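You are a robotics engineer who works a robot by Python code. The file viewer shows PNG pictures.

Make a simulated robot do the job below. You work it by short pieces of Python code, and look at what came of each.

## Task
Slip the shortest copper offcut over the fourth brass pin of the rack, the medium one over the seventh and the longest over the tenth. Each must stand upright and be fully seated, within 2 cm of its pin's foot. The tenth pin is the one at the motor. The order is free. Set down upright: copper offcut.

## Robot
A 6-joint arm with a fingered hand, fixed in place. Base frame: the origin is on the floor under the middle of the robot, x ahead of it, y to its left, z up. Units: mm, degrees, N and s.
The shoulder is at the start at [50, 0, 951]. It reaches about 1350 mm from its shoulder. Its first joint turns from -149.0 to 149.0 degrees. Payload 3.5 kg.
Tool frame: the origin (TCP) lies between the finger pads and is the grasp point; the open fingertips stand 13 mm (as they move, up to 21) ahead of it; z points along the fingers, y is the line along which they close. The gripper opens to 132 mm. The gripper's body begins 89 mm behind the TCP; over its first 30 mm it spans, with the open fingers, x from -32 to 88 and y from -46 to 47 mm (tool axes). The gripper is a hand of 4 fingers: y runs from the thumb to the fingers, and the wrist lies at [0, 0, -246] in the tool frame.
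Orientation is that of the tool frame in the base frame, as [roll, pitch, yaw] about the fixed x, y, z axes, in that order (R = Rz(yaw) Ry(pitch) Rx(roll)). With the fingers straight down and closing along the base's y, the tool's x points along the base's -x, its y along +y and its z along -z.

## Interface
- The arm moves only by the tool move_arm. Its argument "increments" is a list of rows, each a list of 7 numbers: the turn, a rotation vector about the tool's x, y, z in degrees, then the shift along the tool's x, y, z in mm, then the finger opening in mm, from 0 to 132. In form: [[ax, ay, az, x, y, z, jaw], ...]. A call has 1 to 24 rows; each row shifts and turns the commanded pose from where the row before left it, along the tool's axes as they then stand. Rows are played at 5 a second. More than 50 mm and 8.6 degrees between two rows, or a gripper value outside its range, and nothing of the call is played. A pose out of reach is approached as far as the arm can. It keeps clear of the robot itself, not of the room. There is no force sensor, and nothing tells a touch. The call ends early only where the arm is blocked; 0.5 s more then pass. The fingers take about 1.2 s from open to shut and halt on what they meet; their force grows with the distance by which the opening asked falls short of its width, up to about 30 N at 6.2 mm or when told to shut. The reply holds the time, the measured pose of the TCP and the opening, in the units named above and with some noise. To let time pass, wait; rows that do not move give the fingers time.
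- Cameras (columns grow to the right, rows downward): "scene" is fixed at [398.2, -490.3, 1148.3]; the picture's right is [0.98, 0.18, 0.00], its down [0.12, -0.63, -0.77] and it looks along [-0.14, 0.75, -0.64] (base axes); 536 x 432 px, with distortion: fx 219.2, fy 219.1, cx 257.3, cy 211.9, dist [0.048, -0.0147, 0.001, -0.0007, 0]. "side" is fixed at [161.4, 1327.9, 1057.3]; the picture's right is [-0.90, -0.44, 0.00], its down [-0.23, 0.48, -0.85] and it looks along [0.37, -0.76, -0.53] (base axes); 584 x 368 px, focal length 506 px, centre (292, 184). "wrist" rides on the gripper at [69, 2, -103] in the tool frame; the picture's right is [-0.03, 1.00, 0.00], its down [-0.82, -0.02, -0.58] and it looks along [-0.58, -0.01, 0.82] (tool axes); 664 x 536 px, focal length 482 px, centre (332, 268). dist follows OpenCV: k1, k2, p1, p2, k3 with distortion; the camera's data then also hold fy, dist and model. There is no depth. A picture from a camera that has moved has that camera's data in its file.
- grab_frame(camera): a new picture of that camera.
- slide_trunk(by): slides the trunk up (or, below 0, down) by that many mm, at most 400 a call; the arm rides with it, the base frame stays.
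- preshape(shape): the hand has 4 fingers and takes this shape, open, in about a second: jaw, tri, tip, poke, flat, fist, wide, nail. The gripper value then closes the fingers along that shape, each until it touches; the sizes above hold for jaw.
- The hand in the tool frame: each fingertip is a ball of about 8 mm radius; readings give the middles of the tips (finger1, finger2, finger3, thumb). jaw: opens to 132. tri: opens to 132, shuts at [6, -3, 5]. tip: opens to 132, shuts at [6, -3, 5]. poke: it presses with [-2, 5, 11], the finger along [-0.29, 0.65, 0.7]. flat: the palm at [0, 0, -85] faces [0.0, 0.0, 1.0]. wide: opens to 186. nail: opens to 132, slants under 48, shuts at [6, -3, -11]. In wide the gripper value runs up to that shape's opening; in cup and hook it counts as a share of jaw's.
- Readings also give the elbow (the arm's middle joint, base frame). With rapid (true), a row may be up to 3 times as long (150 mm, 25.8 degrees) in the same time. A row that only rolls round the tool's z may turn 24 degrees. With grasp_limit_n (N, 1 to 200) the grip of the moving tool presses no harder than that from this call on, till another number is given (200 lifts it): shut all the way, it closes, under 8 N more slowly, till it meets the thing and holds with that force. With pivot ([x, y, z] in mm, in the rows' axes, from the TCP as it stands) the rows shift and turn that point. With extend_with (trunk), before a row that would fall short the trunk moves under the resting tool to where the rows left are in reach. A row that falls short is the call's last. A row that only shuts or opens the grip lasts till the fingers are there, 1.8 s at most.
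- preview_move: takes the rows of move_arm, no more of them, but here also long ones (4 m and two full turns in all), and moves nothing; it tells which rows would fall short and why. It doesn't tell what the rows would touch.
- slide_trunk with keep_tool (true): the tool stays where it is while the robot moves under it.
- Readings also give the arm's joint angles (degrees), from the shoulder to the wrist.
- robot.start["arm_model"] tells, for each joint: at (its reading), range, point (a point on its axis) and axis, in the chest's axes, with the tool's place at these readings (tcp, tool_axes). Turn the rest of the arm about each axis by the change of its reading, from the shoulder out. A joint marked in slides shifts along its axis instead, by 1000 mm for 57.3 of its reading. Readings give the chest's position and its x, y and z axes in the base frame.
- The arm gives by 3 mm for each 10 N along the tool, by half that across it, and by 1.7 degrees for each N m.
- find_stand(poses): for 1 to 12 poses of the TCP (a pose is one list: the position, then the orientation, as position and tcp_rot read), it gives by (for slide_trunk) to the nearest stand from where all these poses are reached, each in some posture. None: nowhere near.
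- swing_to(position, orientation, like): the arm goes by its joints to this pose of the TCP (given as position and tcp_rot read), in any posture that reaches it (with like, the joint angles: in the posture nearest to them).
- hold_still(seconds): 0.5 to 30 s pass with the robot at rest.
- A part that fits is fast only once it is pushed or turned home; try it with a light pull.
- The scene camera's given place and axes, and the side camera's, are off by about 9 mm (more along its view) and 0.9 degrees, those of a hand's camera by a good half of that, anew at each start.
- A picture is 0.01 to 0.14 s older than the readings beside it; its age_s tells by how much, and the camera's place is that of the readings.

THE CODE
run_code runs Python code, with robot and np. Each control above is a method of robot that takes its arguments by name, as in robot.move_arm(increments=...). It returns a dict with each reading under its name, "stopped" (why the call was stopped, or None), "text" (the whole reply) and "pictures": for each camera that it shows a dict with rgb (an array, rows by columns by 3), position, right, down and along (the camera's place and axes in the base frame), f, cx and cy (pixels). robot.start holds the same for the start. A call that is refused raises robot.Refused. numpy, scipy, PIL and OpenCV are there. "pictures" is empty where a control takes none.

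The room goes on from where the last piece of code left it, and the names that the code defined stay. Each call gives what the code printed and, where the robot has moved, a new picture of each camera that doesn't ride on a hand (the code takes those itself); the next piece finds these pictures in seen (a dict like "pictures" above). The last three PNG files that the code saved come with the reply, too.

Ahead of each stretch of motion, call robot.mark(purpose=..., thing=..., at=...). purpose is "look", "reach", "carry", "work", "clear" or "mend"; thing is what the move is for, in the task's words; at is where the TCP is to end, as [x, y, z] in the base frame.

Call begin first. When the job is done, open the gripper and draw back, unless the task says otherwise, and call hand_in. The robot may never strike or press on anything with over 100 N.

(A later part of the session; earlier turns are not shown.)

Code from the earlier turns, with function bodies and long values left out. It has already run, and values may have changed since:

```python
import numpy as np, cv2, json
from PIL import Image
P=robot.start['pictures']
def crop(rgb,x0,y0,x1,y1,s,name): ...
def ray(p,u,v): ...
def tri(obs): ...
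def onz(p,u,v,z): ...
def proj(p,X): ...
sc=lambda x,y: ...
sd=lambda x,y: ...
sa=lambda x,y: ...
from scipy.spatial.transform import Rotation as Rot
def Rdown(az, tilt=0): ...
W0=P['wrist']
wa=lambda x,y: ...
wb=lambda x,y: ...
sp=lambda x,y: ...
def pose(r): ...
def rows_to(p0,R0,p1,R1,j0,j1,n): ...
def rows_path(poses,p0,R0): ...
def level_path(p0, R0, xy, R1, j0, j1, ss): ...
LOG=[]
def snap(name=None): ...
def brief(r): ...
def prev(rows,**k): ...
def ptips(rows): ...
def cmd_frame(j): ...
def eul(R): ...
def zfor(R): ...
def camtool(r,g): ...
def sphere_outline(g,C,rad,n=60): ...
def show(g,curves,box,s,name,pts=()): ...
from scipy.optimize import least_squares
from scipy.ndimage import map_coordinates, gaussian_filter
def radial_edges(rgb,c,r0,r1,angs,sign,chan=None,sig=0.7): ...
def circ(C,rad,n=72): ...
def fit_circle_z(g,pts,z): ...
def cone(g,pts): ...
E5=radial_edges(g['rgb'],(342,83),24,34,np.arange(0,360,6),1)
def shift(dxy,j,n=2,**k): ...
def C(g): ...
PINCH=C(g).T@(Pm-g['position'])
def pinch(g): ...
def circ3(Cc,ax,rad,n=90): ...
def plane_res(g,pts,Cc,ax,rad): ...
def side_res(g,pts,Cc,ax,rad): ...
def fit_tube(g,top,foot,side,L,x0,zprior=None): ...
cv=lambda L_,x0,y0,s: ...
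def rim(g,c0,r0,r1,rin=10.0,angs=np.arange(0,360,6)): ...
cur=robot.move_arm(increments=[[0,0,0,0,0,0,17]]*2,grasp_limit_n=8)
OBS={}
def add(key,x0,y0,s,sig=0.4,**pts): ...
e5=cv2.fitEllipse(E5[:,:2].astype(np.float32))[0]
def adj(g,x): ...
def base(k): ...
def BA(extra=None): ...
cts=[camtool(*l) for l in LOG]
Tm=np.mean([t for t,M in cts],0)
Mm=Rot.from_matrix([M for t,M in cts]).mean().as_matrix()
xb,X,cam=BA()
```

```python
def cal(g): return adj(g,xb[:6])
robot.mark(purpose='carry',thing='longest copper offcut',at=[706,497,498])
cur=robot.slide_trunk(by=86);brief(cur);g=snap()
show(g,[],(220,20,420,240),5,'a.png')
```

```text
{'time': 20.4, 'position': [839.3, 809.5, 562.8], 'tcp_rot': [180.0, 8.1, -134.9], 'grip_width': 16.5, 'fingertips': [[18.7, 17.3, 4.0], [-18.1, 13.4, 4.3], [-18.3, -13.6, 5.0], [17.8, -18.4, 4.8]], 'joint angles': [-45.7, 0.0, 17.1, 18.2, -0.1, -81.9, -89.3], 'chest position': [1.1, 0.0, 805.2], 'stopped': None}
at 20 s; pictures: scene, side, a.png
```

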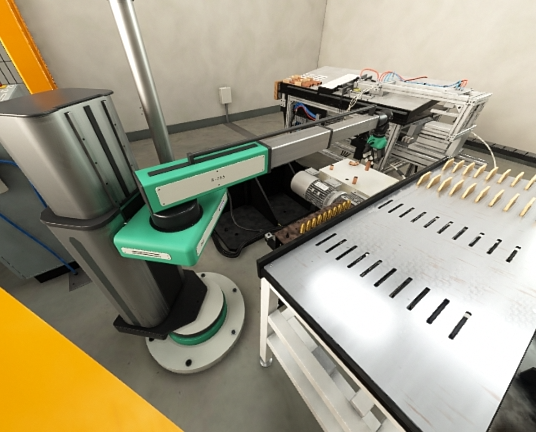

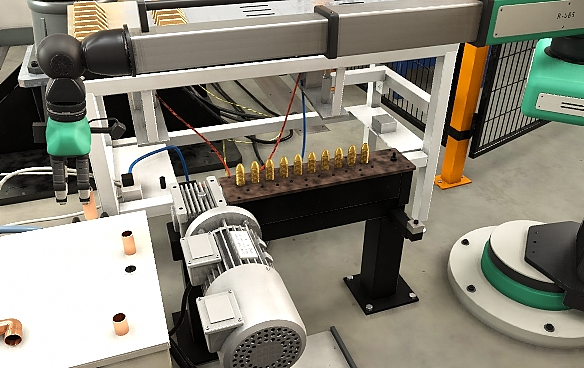

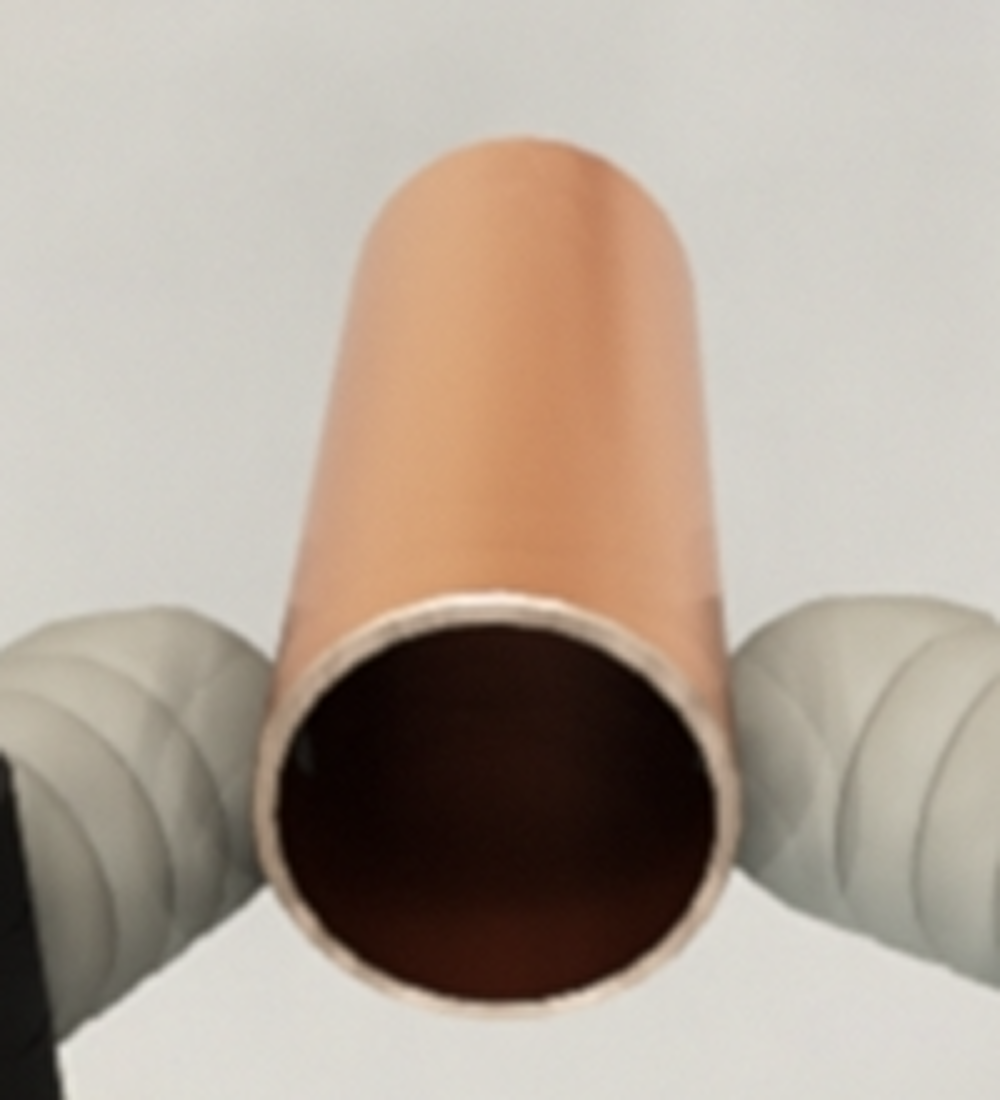

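```python
def edge_along(rgb,pts,nrm,half,chan,sign):
    im=gaussian_filter(rgb.astype(float)@np.array(chan,float),0.7);ts=np.arange(-half,half,0.1);out=[]
    for q,n in zip(pts,nrm):
        v=map_coordinates(im,[q[1]+ts*n[1],q[0]+ts*n[0]],order=1,mode='nearest');d=gaussian_filter(np.gradient(v)*sign,4);i=np.argmax(d);out.append(q+ts[i]*n)
    return np.array(out)
def held(g,L,c0=None,name=None,use_foot=True,half=5):
    """pose of a tube standing/held between the fingers; g is a calibrated picture"""
    rgb=g['rgb']
    if c0 is None:
        E=radial_edges(rgb,(319.5,183),30,50,np.arange(0,360,6),1);c0=np.median(E[:,:2],0)
    E=radial_edges(rgb,c0,30,52,np.arange(0,360,5),1)[:,:2]
    z0=g['position'][2]-100;x,_=fit_circle_z(g,E,z0);c=g['position']+(np.array([x[0],x[1],z0])-g['position'])*10/x[2];ax=np.array([0,0,1.])
    for it in range(3):
        b=c-L*ax;F=proj(g,circ3(b,ax,11));fc=proj(g,b);up=fc-proj(g,c);up/=np.linalg.norm(up)
        N=F-fc;N/=np.linalg.norm(N,axis=1)[:,None];m=N@up>0.35
        foot=edge_along(rgb,F[m],N[m],half*(2 if it==0 else 1),[1,0,-1],-1)
        sp_,sn=[],[]
        for t in np.linspace(0.45,0.95,6):
            q=c-L*t*ax;d=q-g['position'];n=np.cross(d,ax);n/=np.linalg.norm(n)
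            for s in (1,-1):
                a=proj(g,q+s*11*n);nn=a-proj(g,q);sp_.append(a);sn.append(nn/np.linalg.norm(nn))
        side=edge_along(rgb,np.array(sp_),np.array(sn),half,[1,0,-1],-1)
        def un(x):
            a=np.array([x[3],x[4],1.]);return x[:3],a/np.linalg.norm(a)
        def f(x):
            c_,a=un(x);return np.r_[plane_res(g,E,c_,a,10),0.6*plane_res(g,foot,c_-L*a,a,11),0.5*side_res(g,side,c_,a,11)]
        s=least_squares(f,[*c,0,0],loss='soft_l1',f_scale=0.15);c,ax=un(s.x)
    if name: show(g,[proj(g,circ3(c,ax,10)),proj(g,circ3(c-L*ax,ax,11))],(220,0,420,250),4,name,pts=np.vstack([foot[::3],side]))
    print('top',c,'foot',c-L*ax,'lean',np.round(np.degrees(ax[:2]),1),'res',round(float(np.std(s.fun)),2))
    return c,c-L*ax
gc=cal(g);c,b=held(gc,60,name='a.png')
p,R=pose(cur);off=b-p;print(off)
PIN={10:X['p10'][:2]}
tgt=PIN[10]-off[:2];print(tgt)
R1=Rdown(45,8)
cur=robot.swing_to(position=[*map(float,tgt),float(zfor(R1))],orientation=eul(R1),like=[-37,0,8,9,0,-82,-98]);brief(cur);g=snap('w1.png')
```

```text
top [826.6 795.3 562.8] foot [827.3 796.7 502.8] lean [-0.6 -1.4] res 0.02
[-12.  -12.8 -60. ]
[705.7 496.9]
{'time': 22.4, 'position': [705.6, 496.3, 560.8], 'tcp_rot': [180.0, 8.2, -134.9], 'grip_width': 16.9, 'fingertips': [[18.7, 17.3, 4.0], [-18.4, 14.3, 4.6], [-17.5, -15.0, 4.9], [17.8, -18.4, 4.8]], 'joint angles': [-36.8, 0.0, 8.3, 9.3, 1.2, -81.9, -98.3], 'chest position': [1.1, 0.0, 805.2], 'stopped': None}
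at 22 s; pictures: scene, side, a.png, w1.png
```

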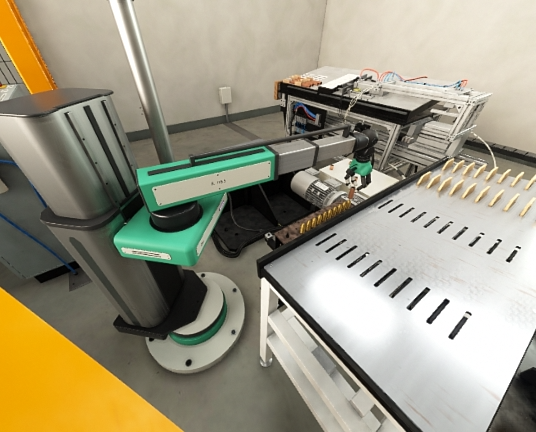

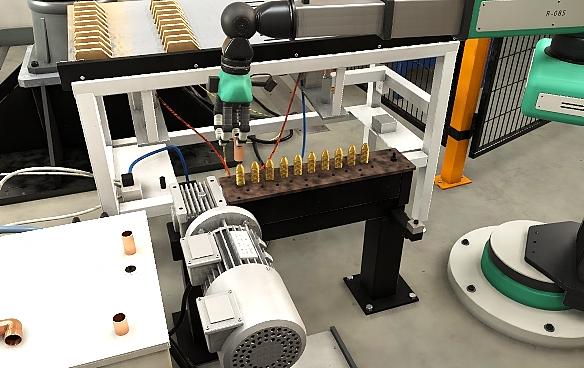

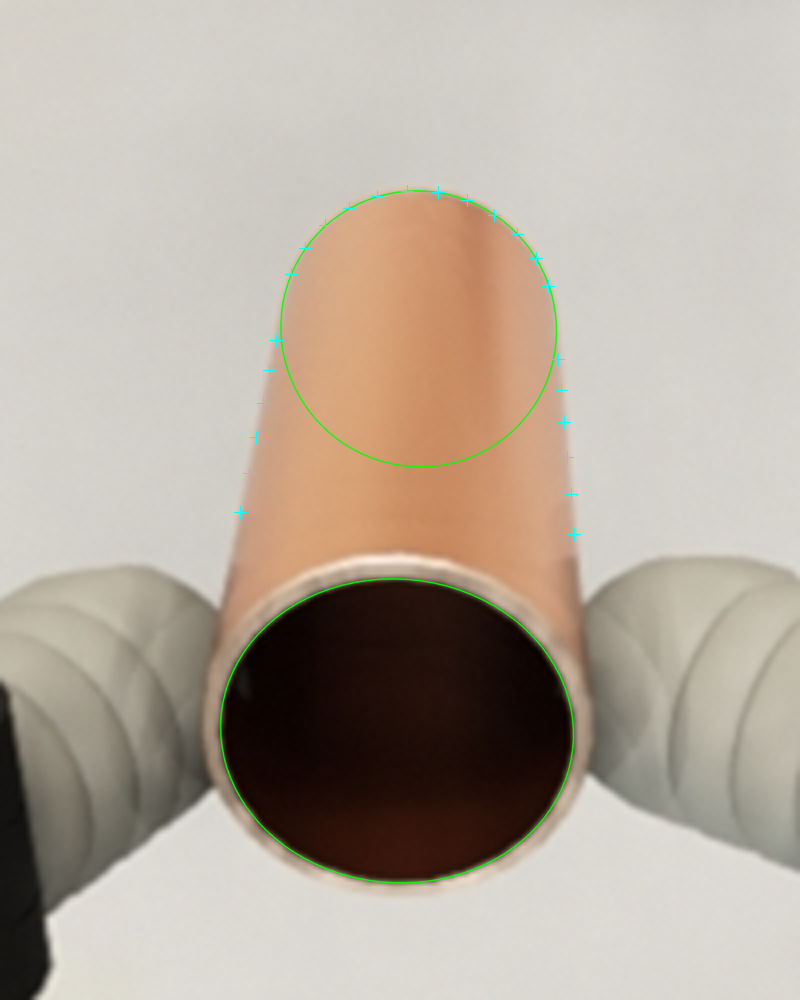

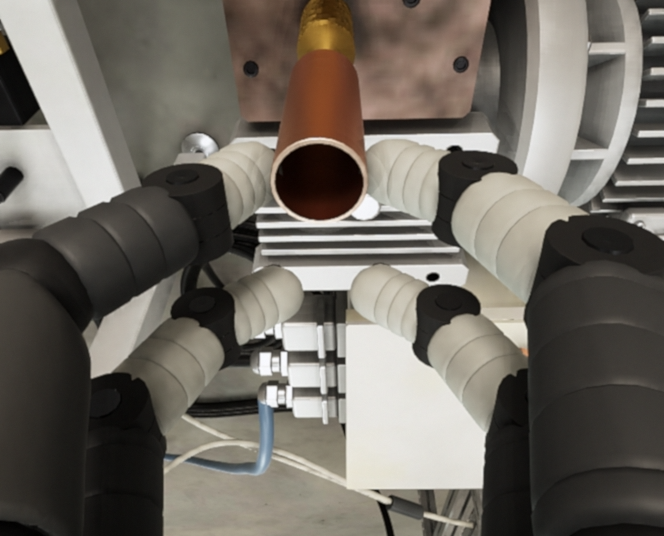

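```python
gc=cal(g);c,b=held(gc,60)
print('top-pinch',c-pinch(gc))
for i in (-4,-3,-2):
    gg=cal(LOG[i][1]);cc,bb=held(gg,60);print(i,cc-pinch(gg))
pc=lambda xy,z,r:proj(gc,circ(np.array([*xy,z]),r))
show(gc,[pc(PIN[10],440,9),pc(PIN[10],474,9),proj(gc,circ(b,11))],(230,0,490,130),5,'a.png',pts=[proj(gc,X[n]) for n in ('hc','h10')])
show(gc,[],(330,200,530,330),5,'c.png',pts=[proj(gc,X[n]) for n in ('Dd','tc2')])
sdc=dict(cam['side']);sdc['rgb']=seen['side']['rgb']
show(sdc,[],(210,125,280,195),14,'b.png',pts=[proj(sdc,b),proj(sdc,X['p10'])])
```

```text
top [690.6 482.3 564.7] foot [688.5 481.  504.8] lean [2.  1.2] res 0.35
top-pinch [-1.9 -2.9  9.8]
top [826.9 796.2 477.6] foot [826.9 797.7 417.6] lean [-0.1 -1.5] res 0.03
-4 [-0.1 -2.1  8.8]
top [826.7 796.2 477.5] foot [826.8 797.1 417.5] lean [-0.  -0.9] res 0.03
-3 [-0.3 -1.9  8.6]
top [826.6 795.3 562.8] foot [827.3 796.7 502.8] lean [-0.6 -1.4] res 0.02
-2 [-0.5 -1.7  7.2]
at 22 s; pictures: a.png, c.png, b.png
```

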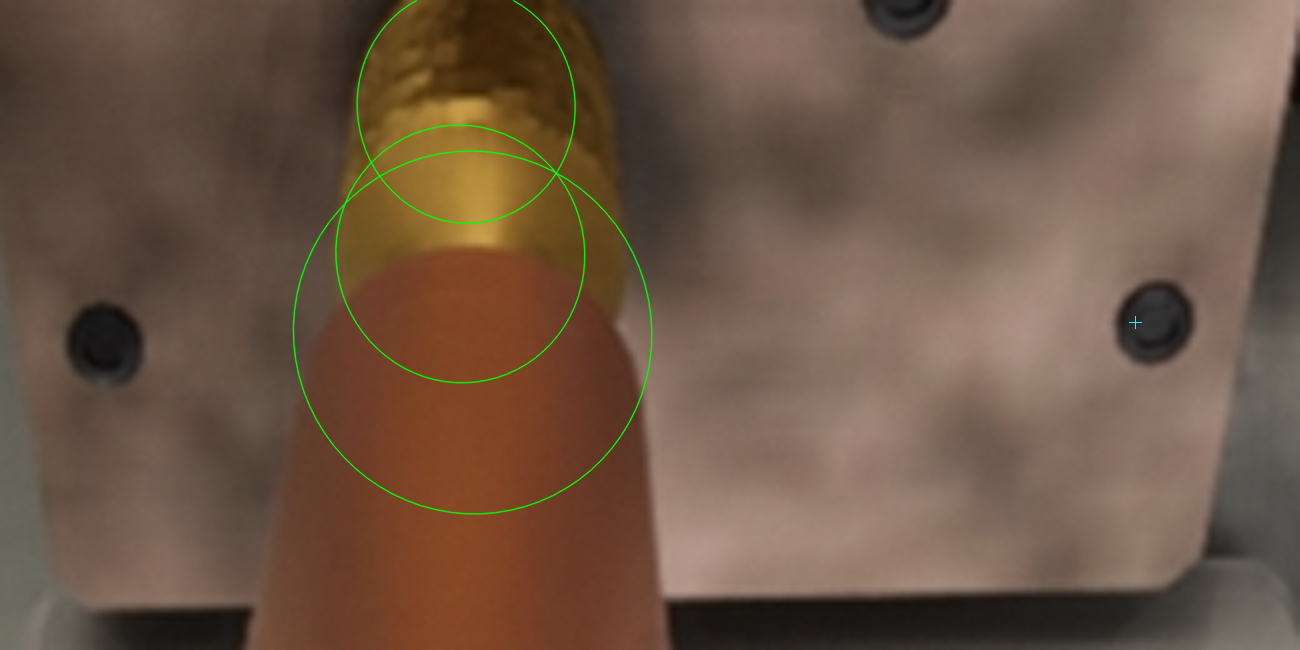

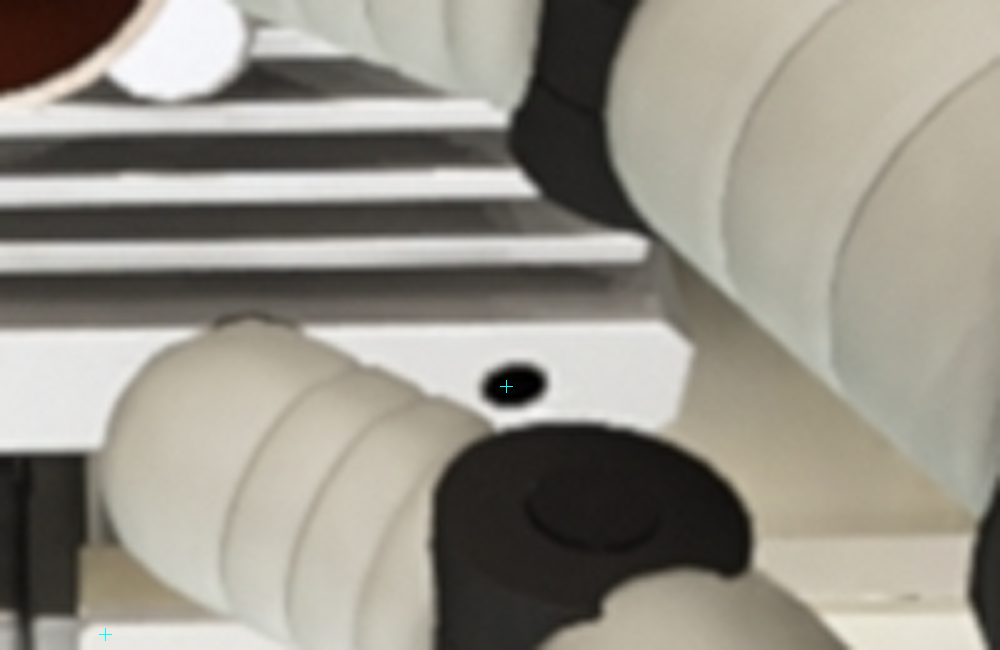

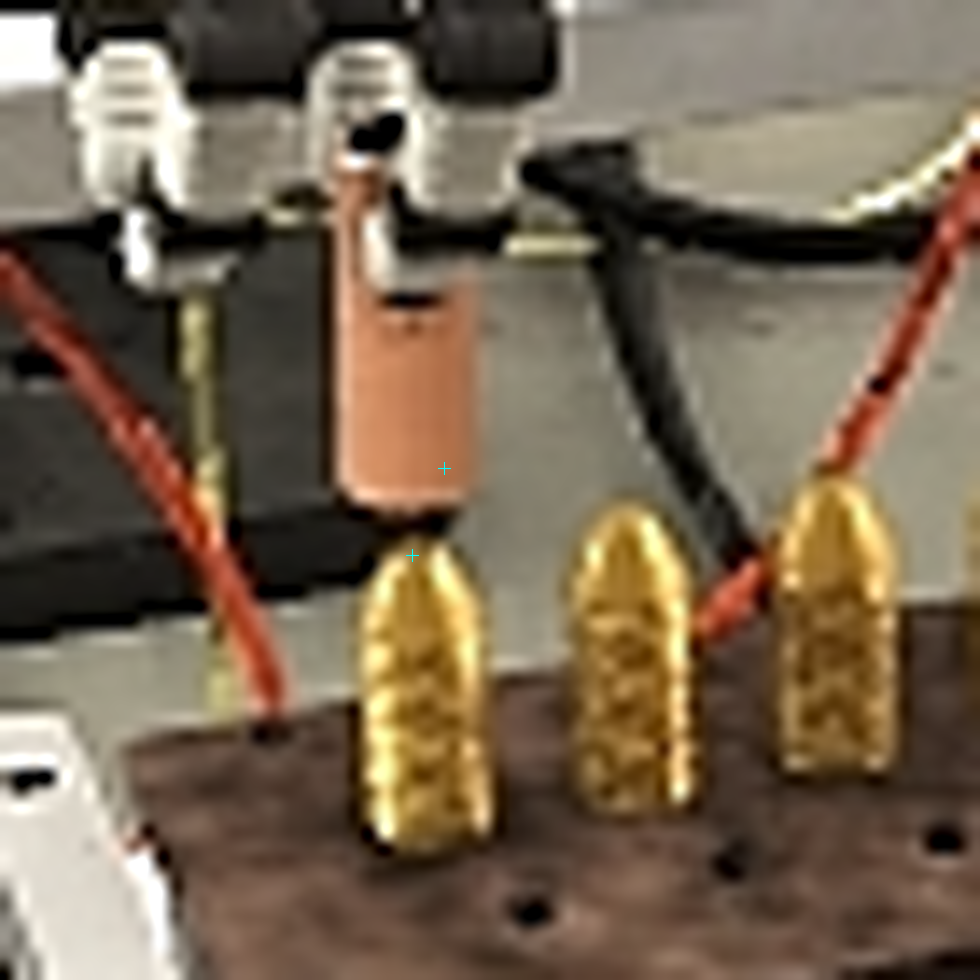

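```python
im=show(gc,[],(270,0,390,110),10,None)
Image.fromarray((255*(im/255.)**0.7).astype(np.uint8)).save('a.png')
show(gc,[],(255,120,385,235),9,'b.png')
```

```text
at 22 s; pictures: a.png, b.png
```

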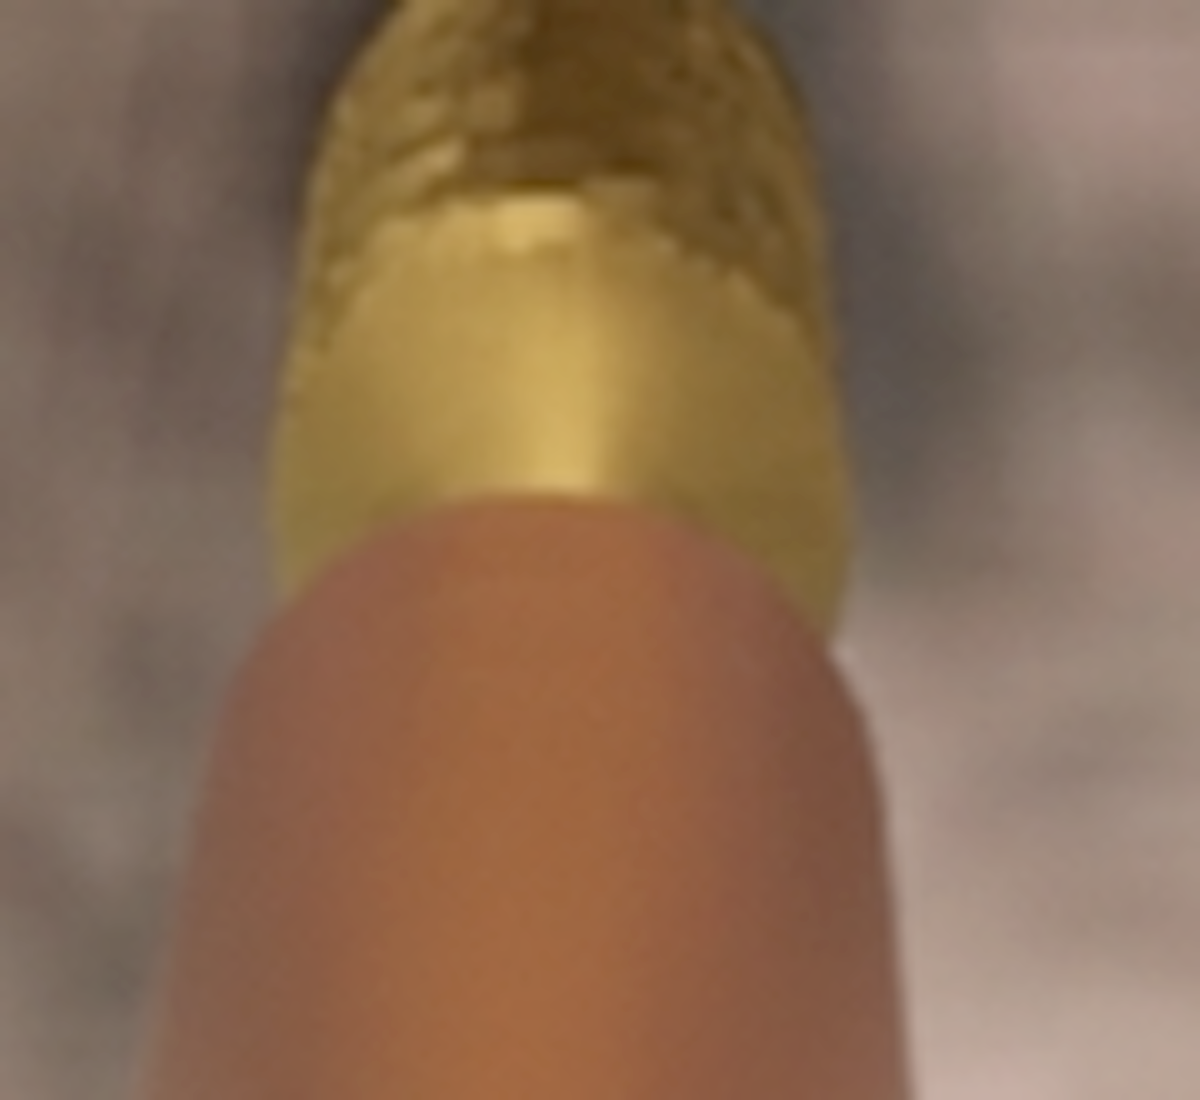

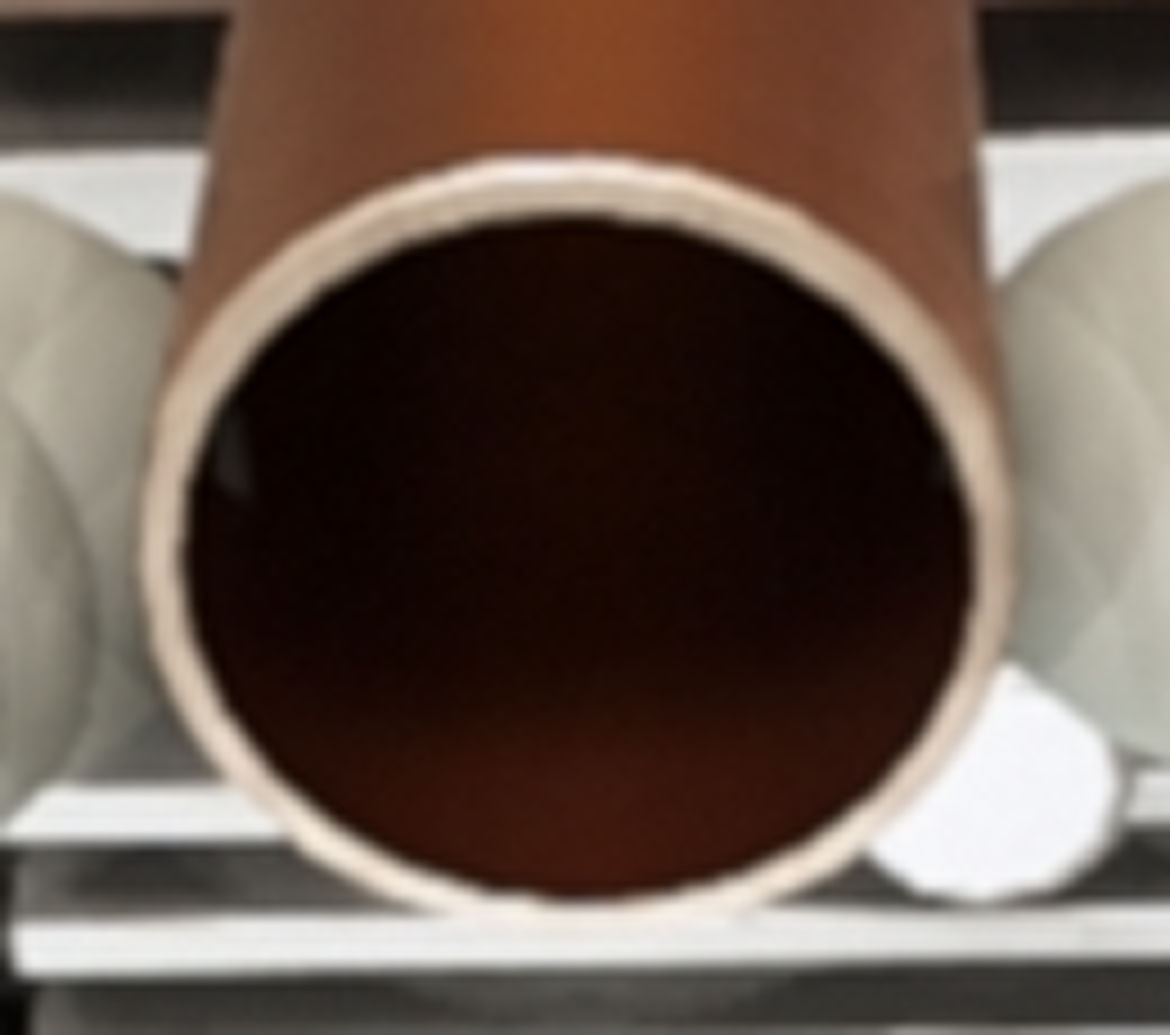

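```python
def fit_tube2(g,c0,foot,side,L,rin=9.75,rout=10.8):
    E=radial_edges(g['rgb'],c0,30,52,np.arange(0,360,5),1)[:,:2]
    z0=g['position'][2]-100;x,_=fit_circle_z(g,E,z0);c=g['position']+(np.array([x[0],x[1],z0])-g['position'])*rin/x[2]
    def un(x):
        a=np.array([x[3],x[4],1.]);return x[:3],a/np.linalg.norm(a)
    def f(x):
        c_,a=un(x);return np.r_[plane_res(g,E,c_,a,rin),plane_res(g,foot,c_-L*a,a,rout),side_res(g,side,c_,a,rout)]
    s=least_squares(f,[*c,0,0],loss='soft_l1',f_scale=0.15);c,ax=un(s.x)
    print('top',c,'foot',c-L*ax,'lean',np.round(np.degrees(ax[:2]),1),'res',round(float(np.std(s.fun)),2));return c,c-L*ax
foot=cv([(232,690),(290,603),(390,530),(470,498),(540,492),(630,502),(730,550),(830,648),(868,730)],270,0,10)
side=cv([(185,860),(150,1060),(890,860),(912,1080)],270,0,10)+cv([(205,165),(985,160)],255,120,9)
c,b=fit_tube2(gc,(319,181.5),foot,side,60)
sh=np.array(cv([(268,500),(282,410),(325,325),(400,228),(540,188),(660,228),(745,285),(805,335),(848,450),(857,530),(845,620),(280,580)],270,0,10))
for z in (470,475,480): print(z,np.round(fit_circle_z(gc,sh,z)[0],1))
ft=np.array(cv([(398,0),(340,90),(310,185),(725,0),(790,85),(822,180)],270,0,10));print('foot',fit_circle_z(gc,ft,440))
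print(onz(gc,230+1154/5-.5,322/5-.5,440),X['hc'],onz(gc,230+105/5-.5,345/5-.5,440))
```

```text
top [690.9 482.5 564. ] foot [692.6 484.8 504.1] lean [-1.5 -2.2] res 0.04
470 [693.7 486.3  10.9]
475 [692.4 485.1  10.6]
480 [691.1 483.9  10.3]
foot (array([692.8, 485.4,  10.6]), np.float64(0.08500093581571325))
[664.6 539.5 440. ] [665.8 538.4 439.9] [729.7 474.3 440. ]
at 22 s; pictures: none, as the robot has not moved
```

```python
def plumb(c,b,gc,pin,j,n=2,gain=1.0,**k):
    p,R=pose(cur);pt=gc['position']-C(gc)@np.linalg.inv(Mc)@Tc   # TCP in the same (picture) frame
    ax=(c-b)/np.linalg.norm(c-b);Q=Rot.from_rotvec(np.cross(ax,[0,0,1])*gain)
    d=np.array([*pin,b[2]])+Q.apply(pt-b)-pt
    rows=rows_path(level_path(p,R,(p+d)[:2],Q*R,j,j,np.arange(1,n+1)/n),p,R)
    return robot.move_arm(increments=rows,**k)
Tc=Tm+Mm@xb[3:6];Mc=Mm@Rot.from_rotvec(xb[:3],degrees=True).as_matrix()
PIN[10]=np.array([692.6,485.3])
cur=plumb(c,b,gc,PIN[10],17);brief(cur)
cur=robot.slide_trunk(by=-22);brief(cur);g=snap('w1.png');gc=cal(g)
im=show(gc,[],(250,0,390,240),5,None);Image.fromarray((255*(im/255.)**0.7).astype(np.uint8)).save('a.png')
```

```text
{'time': 23.2, 'position': [706.4, 499.2, 560.5], 'tcp_rot': [-179.5, 5.7, -134.9], 'grip_width': 16.9, 'fingertips': [[18.7, 17.3, 4.0], [-18.4, 14.3, 4.6], [-17.5, -15.0, 4.9], [17.8, -18.4, 4.8]], 'joint angles': [-37.2, 0.0, 8.7, 9.7, 0.3, -84.4, -97.9], 'chest position': [1.1, 0.0, 805.2], 'stopped': None}
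{'time': 23.9, 'position': [706.2, 500.4, 537.7], 'tcp_rot': [-179.5, 5.7, -134.9], 'grip_width': 16.9, 'fingertips': [[18.7, 17.3, 4.0], [-18.4, 14.3, 4.6], [-17.5, -15.0, 4.9], [17.8, -18.4, 4.8]], 'joint angles': [-37.2, 0.0, 8.7, 9.7, 0.3, -84.3, -97.9], 'chest position': [-0.3, -0.8, 782.5], 'stopped': None}
at 24 s; pictures: scene, side, w1.png, a.png
```

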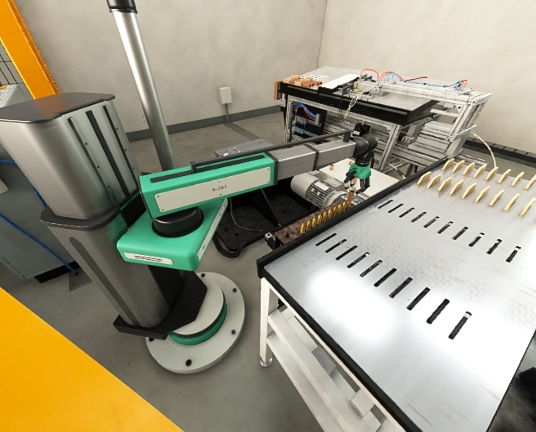

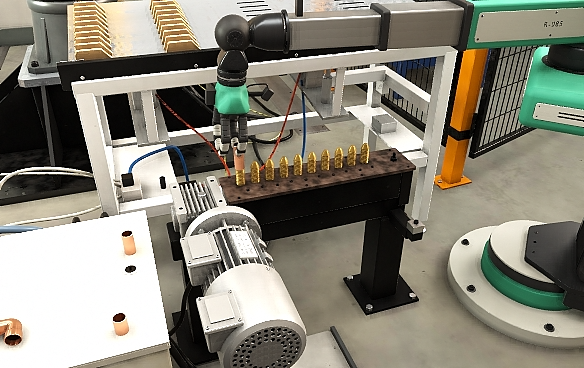

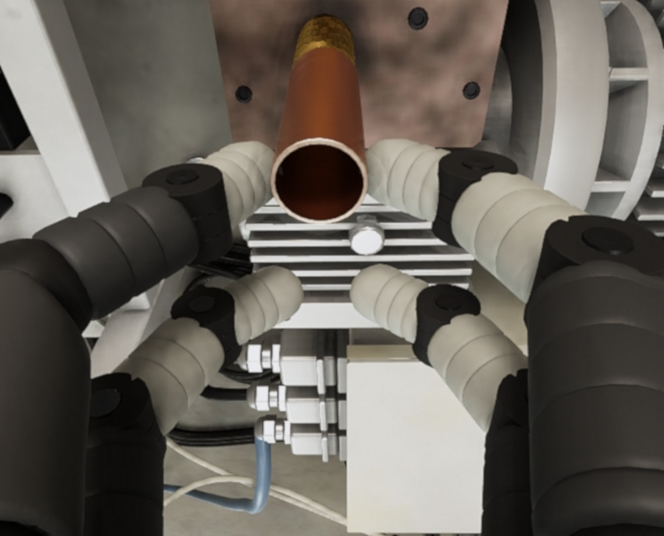

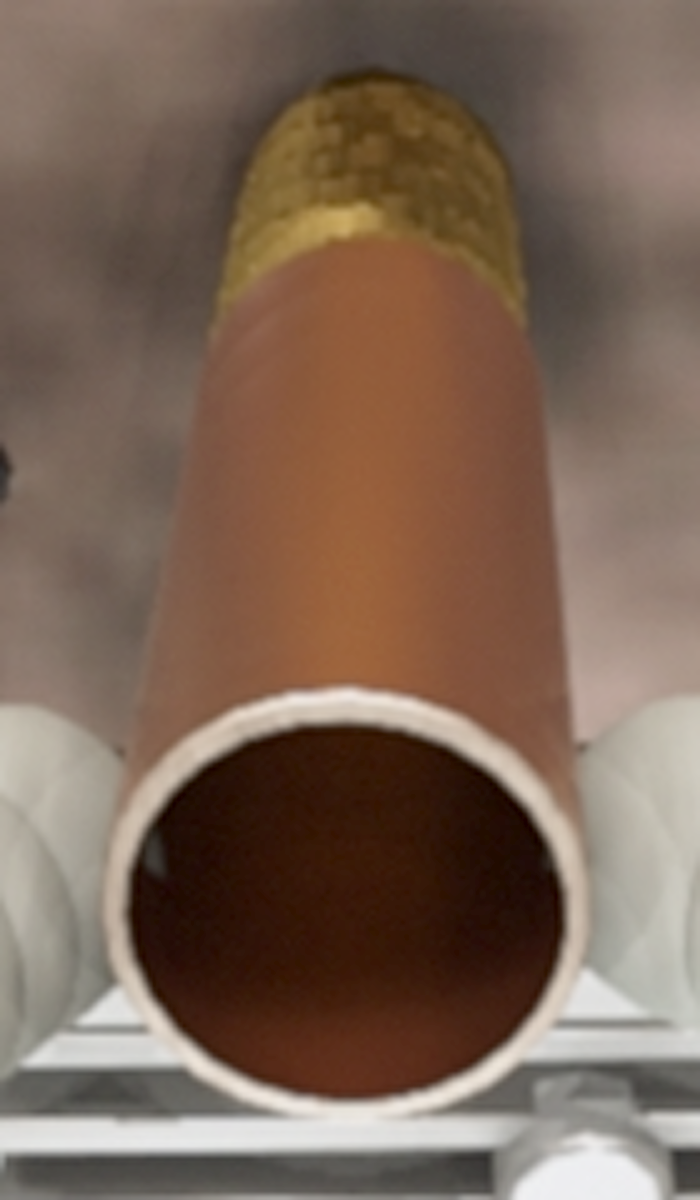

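```python
def look(box=(250,0,390,240),s=5,name='a.png'):
    global g,gc
    g=snap('w1.png');gc=cal(g)
    im=show(gc,[],box,s,None);Image.fromarray((255*(im/255.)**0.7).astype(np.uint8)).save(name)
cur=robot.slide_trunk(by=-14);brief(cur);look()
```

```text
{'time': 24.6, 'position': [706.0, 498.5, 524.5], 'tcp_rot': [-179.6, 5.7, -134.9], 'grip_width': 16.9, 'fingertips': [[18.7, 17.3, 4.0], [-18.4, 14.3, 4.6], [-17.5, -15.0, 4.9], [17.8, -18.4, 4.8]], 'joint angles': [-37.1, 0.0, 8.7, 9.7, 0.3, -84.4, -97.9], 'chest position': [0.1, -0.5, 769.5], 'stopped': None}
at 25 s; pictures: scene, side, w1.png, a.png
```

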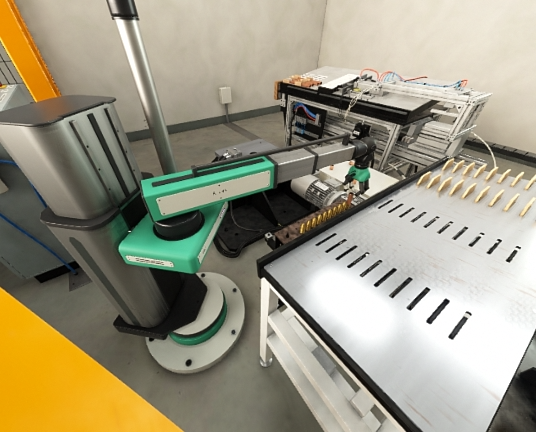

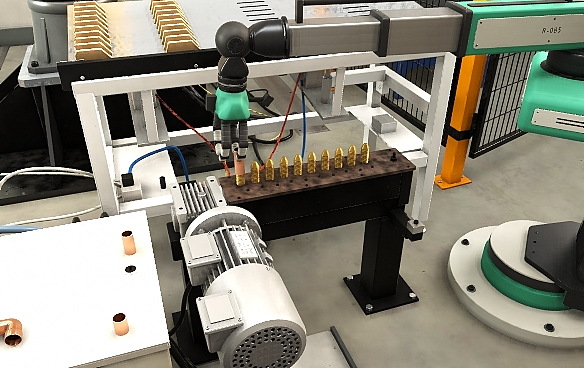

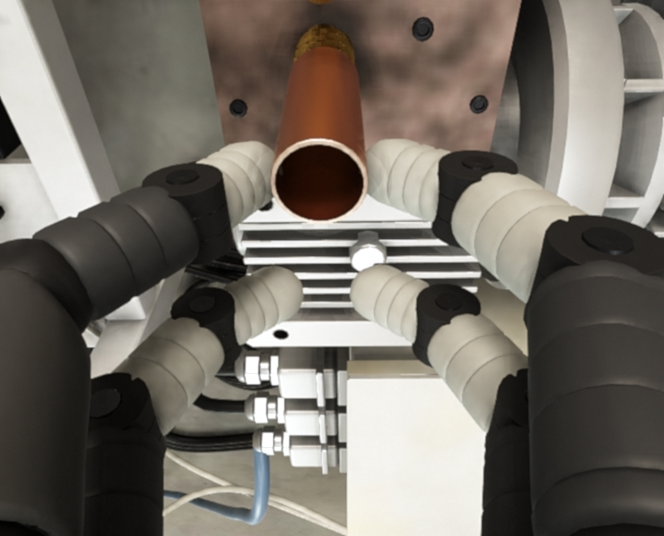

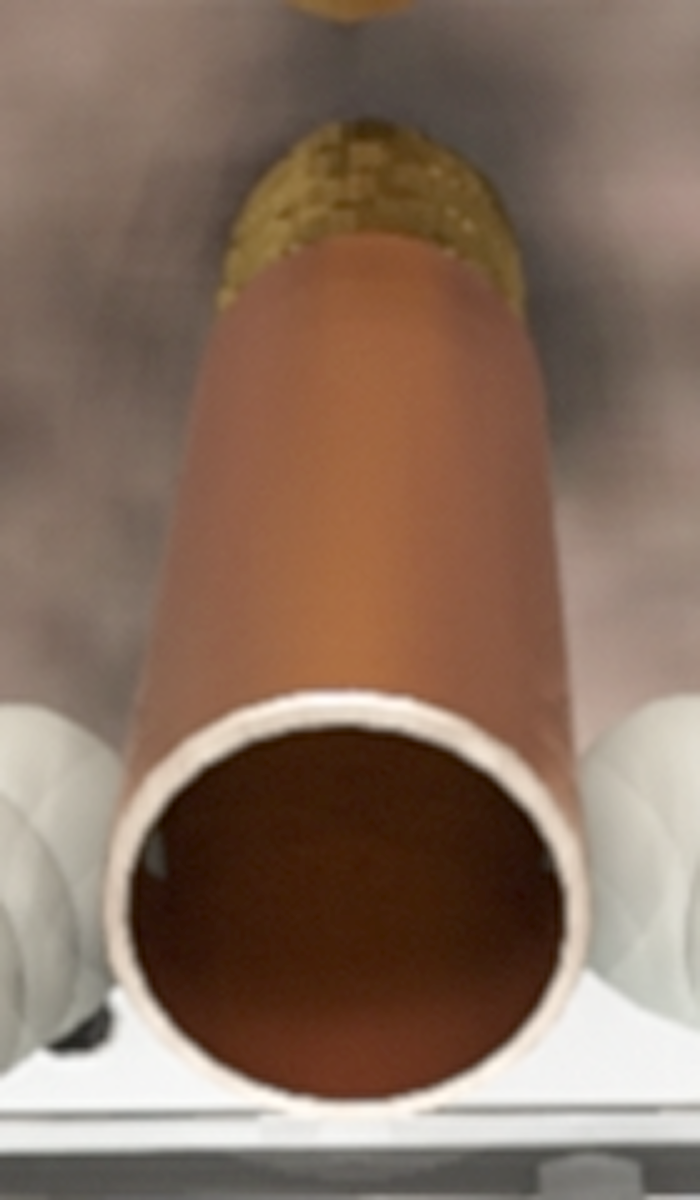

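```python
cur=robot.slide_trunk(by=-28);brief(cur);look()
crop(robot.grab_frame(camera='side')['pictures']['side']['rgb'],210,135,280,200,14,'b.png')
```

```text
{'time': 25.6, 'position': [706.3, 499.7, 497.1], 'tcp_rot': [-179.6, 5.7, -134.9], 'grip_width': 16.9, 'fingertips': [[18.7, 17.3, 4.0], [-18.4, 14.3, 4.6], [-17.5, -15.0, 4.9], [17.8, -18.4, 4.8]], 'joint angles': [-37.1, 0.0, 8.7, 9.7, 0.3, -84.4, -97.9], 'chest position': [0.3, -0.5, 742.0], 'stopped': None}
at 26 s; pictures: scene, side, w1.png, a.png, b.png
```

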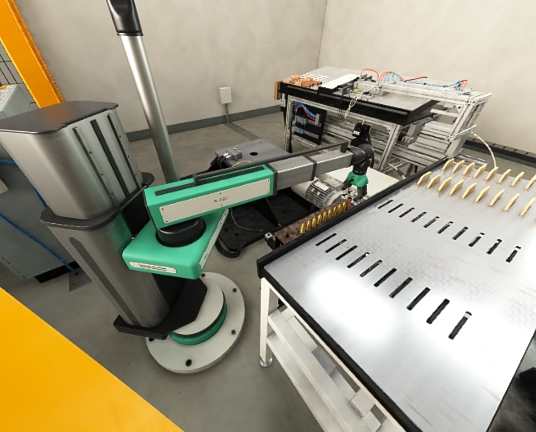

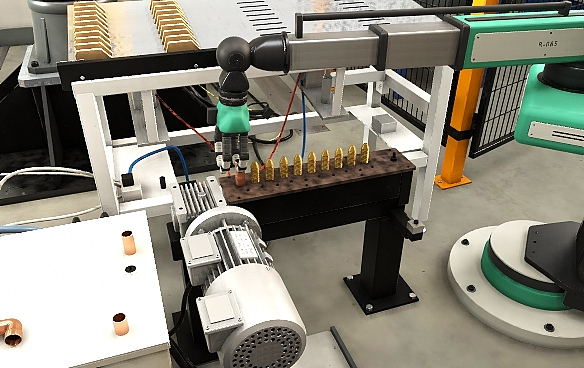

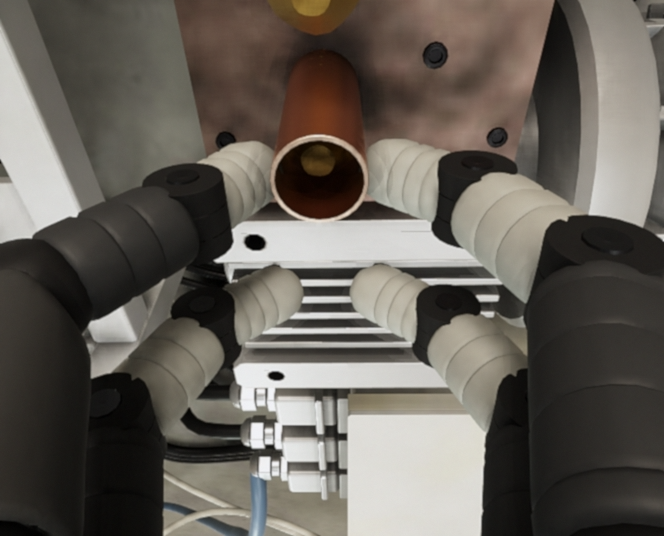

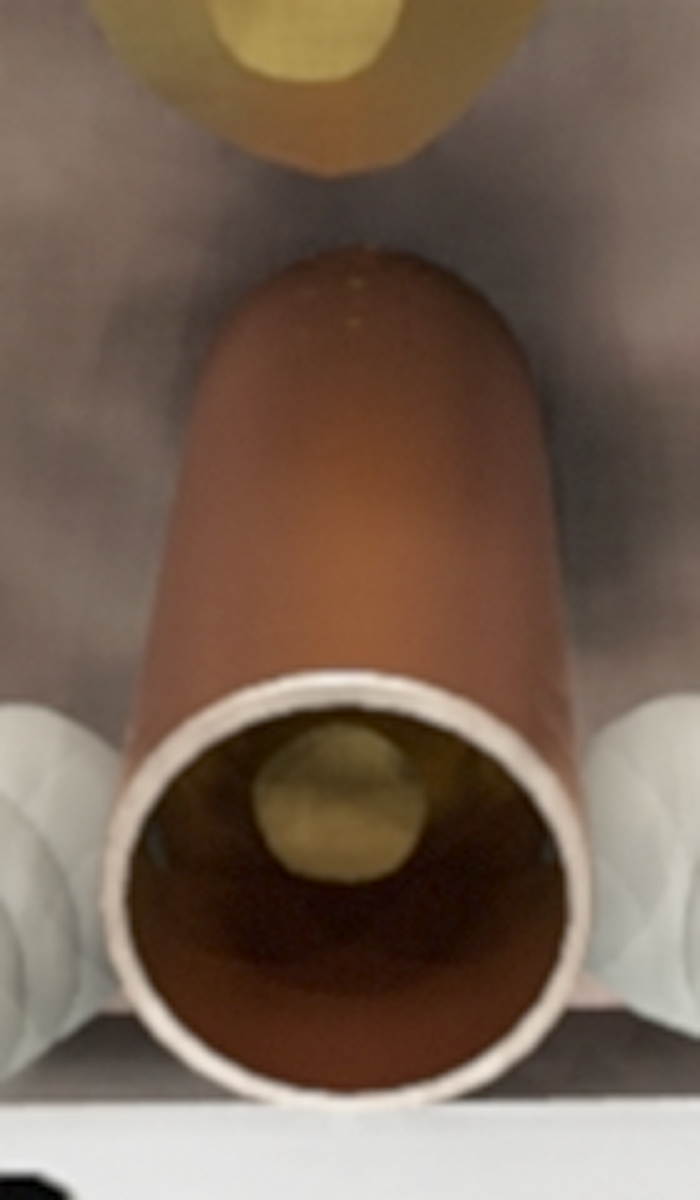

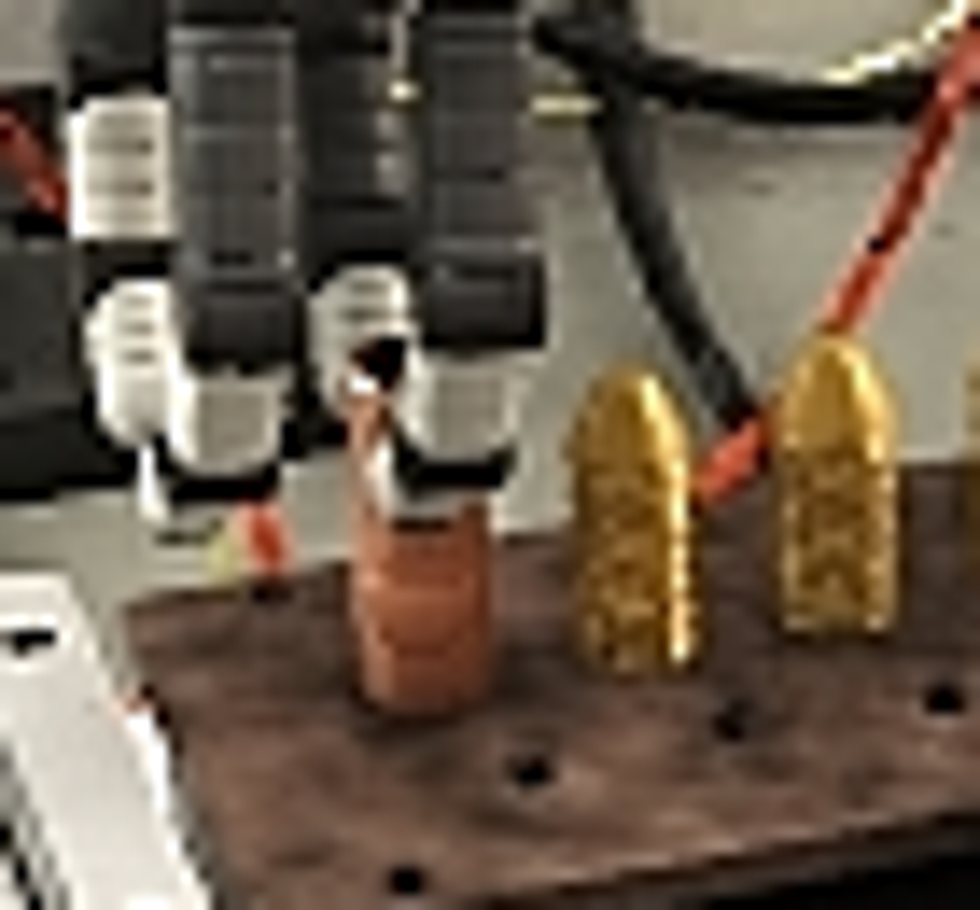

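```python
gh=gc;rh=dict(cur)
robot.mark(purpose='clear',thing='longest copper offcut',at=[706,499,533])
cur=robot.move_arm(increments=[[0,0,0,0,0,0,30],[0,0,0,0,0,0,44]]);brief(cur)
cur=robot.slide_trunk(by=36);brief(cur);look()
def tool_pt(u,v,xp):
    d=Mc@np.array([(u-332)/482.1,(v-268)/482.1,1]);return Tc+d*(xp-Tc[0])/d[0]
for nm,uv,xp in (('th k1',(182,177),28),('f1 k1',(477,163),28),('f1 k2',(607,241),29),('f3 k1',(204,304),-8),('f2 k1',(448,302),-8),('f3 k2',(105,402),-7),('k1 edge',(143,183),27),('k1 edge',(222,172),27)):
    print(nm,tool_pt(*uv,xp))
```

```text
{'time': 27.3, 'position': [706.3, 499.7, 497.2], 'tcp_rot': [-179.5, 5.7, -134.9], 'grip_width': 42.8, 'fingertips': [[18.0, 29.5, 6.2], [-18.0, 30.1, 5.0], [-17.9, -29.5, 5.5], [17.5, -29.8, 5.7]], 'joint angles': [-37.1, 0.0, 8.7, 9.7, 0.3, -84.4, -97.9], 'chest position': [0.3, -0.5, 742.0], 'stopped': None}
{'time': 28.4, 'position': [707.0, 498.6, 531.9], 'tcp_rot': [-179.6, 5.7, -134.9], 'grip_width': 42.8, 'fingertips': [[18.0, 29.5, 6.2], [-17.8, 29.8, 5.4], [-18.3, -30.0, 4.8], [17.5, -29.8, 5.7]], 'joint angles': [-37.1, 0.0, 8.7, 9.7, 0.3, -84.4, -97.9], 'chest position': [-1.1, -1.0, 777.6], 'stopped': None}
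th k1 [ 28.  -26.  -17.1]
f1 k1 [ 28.   31.2 -13.4]
f1 k2 [ 29.   42.  -44.2]
f3 k1 [ -8.  -29.3 -11.5]
f2 k1 [ -8.   29.9 -12.3]
f3 k2 [ -7.  -41.6 -41.9]
k1 edge [ 27.  -33.7 -17.3]
k1 edge [ 27.  -19.2 -12.9]
at 28 s; pictures: scene, side, w1.png, a.png
```

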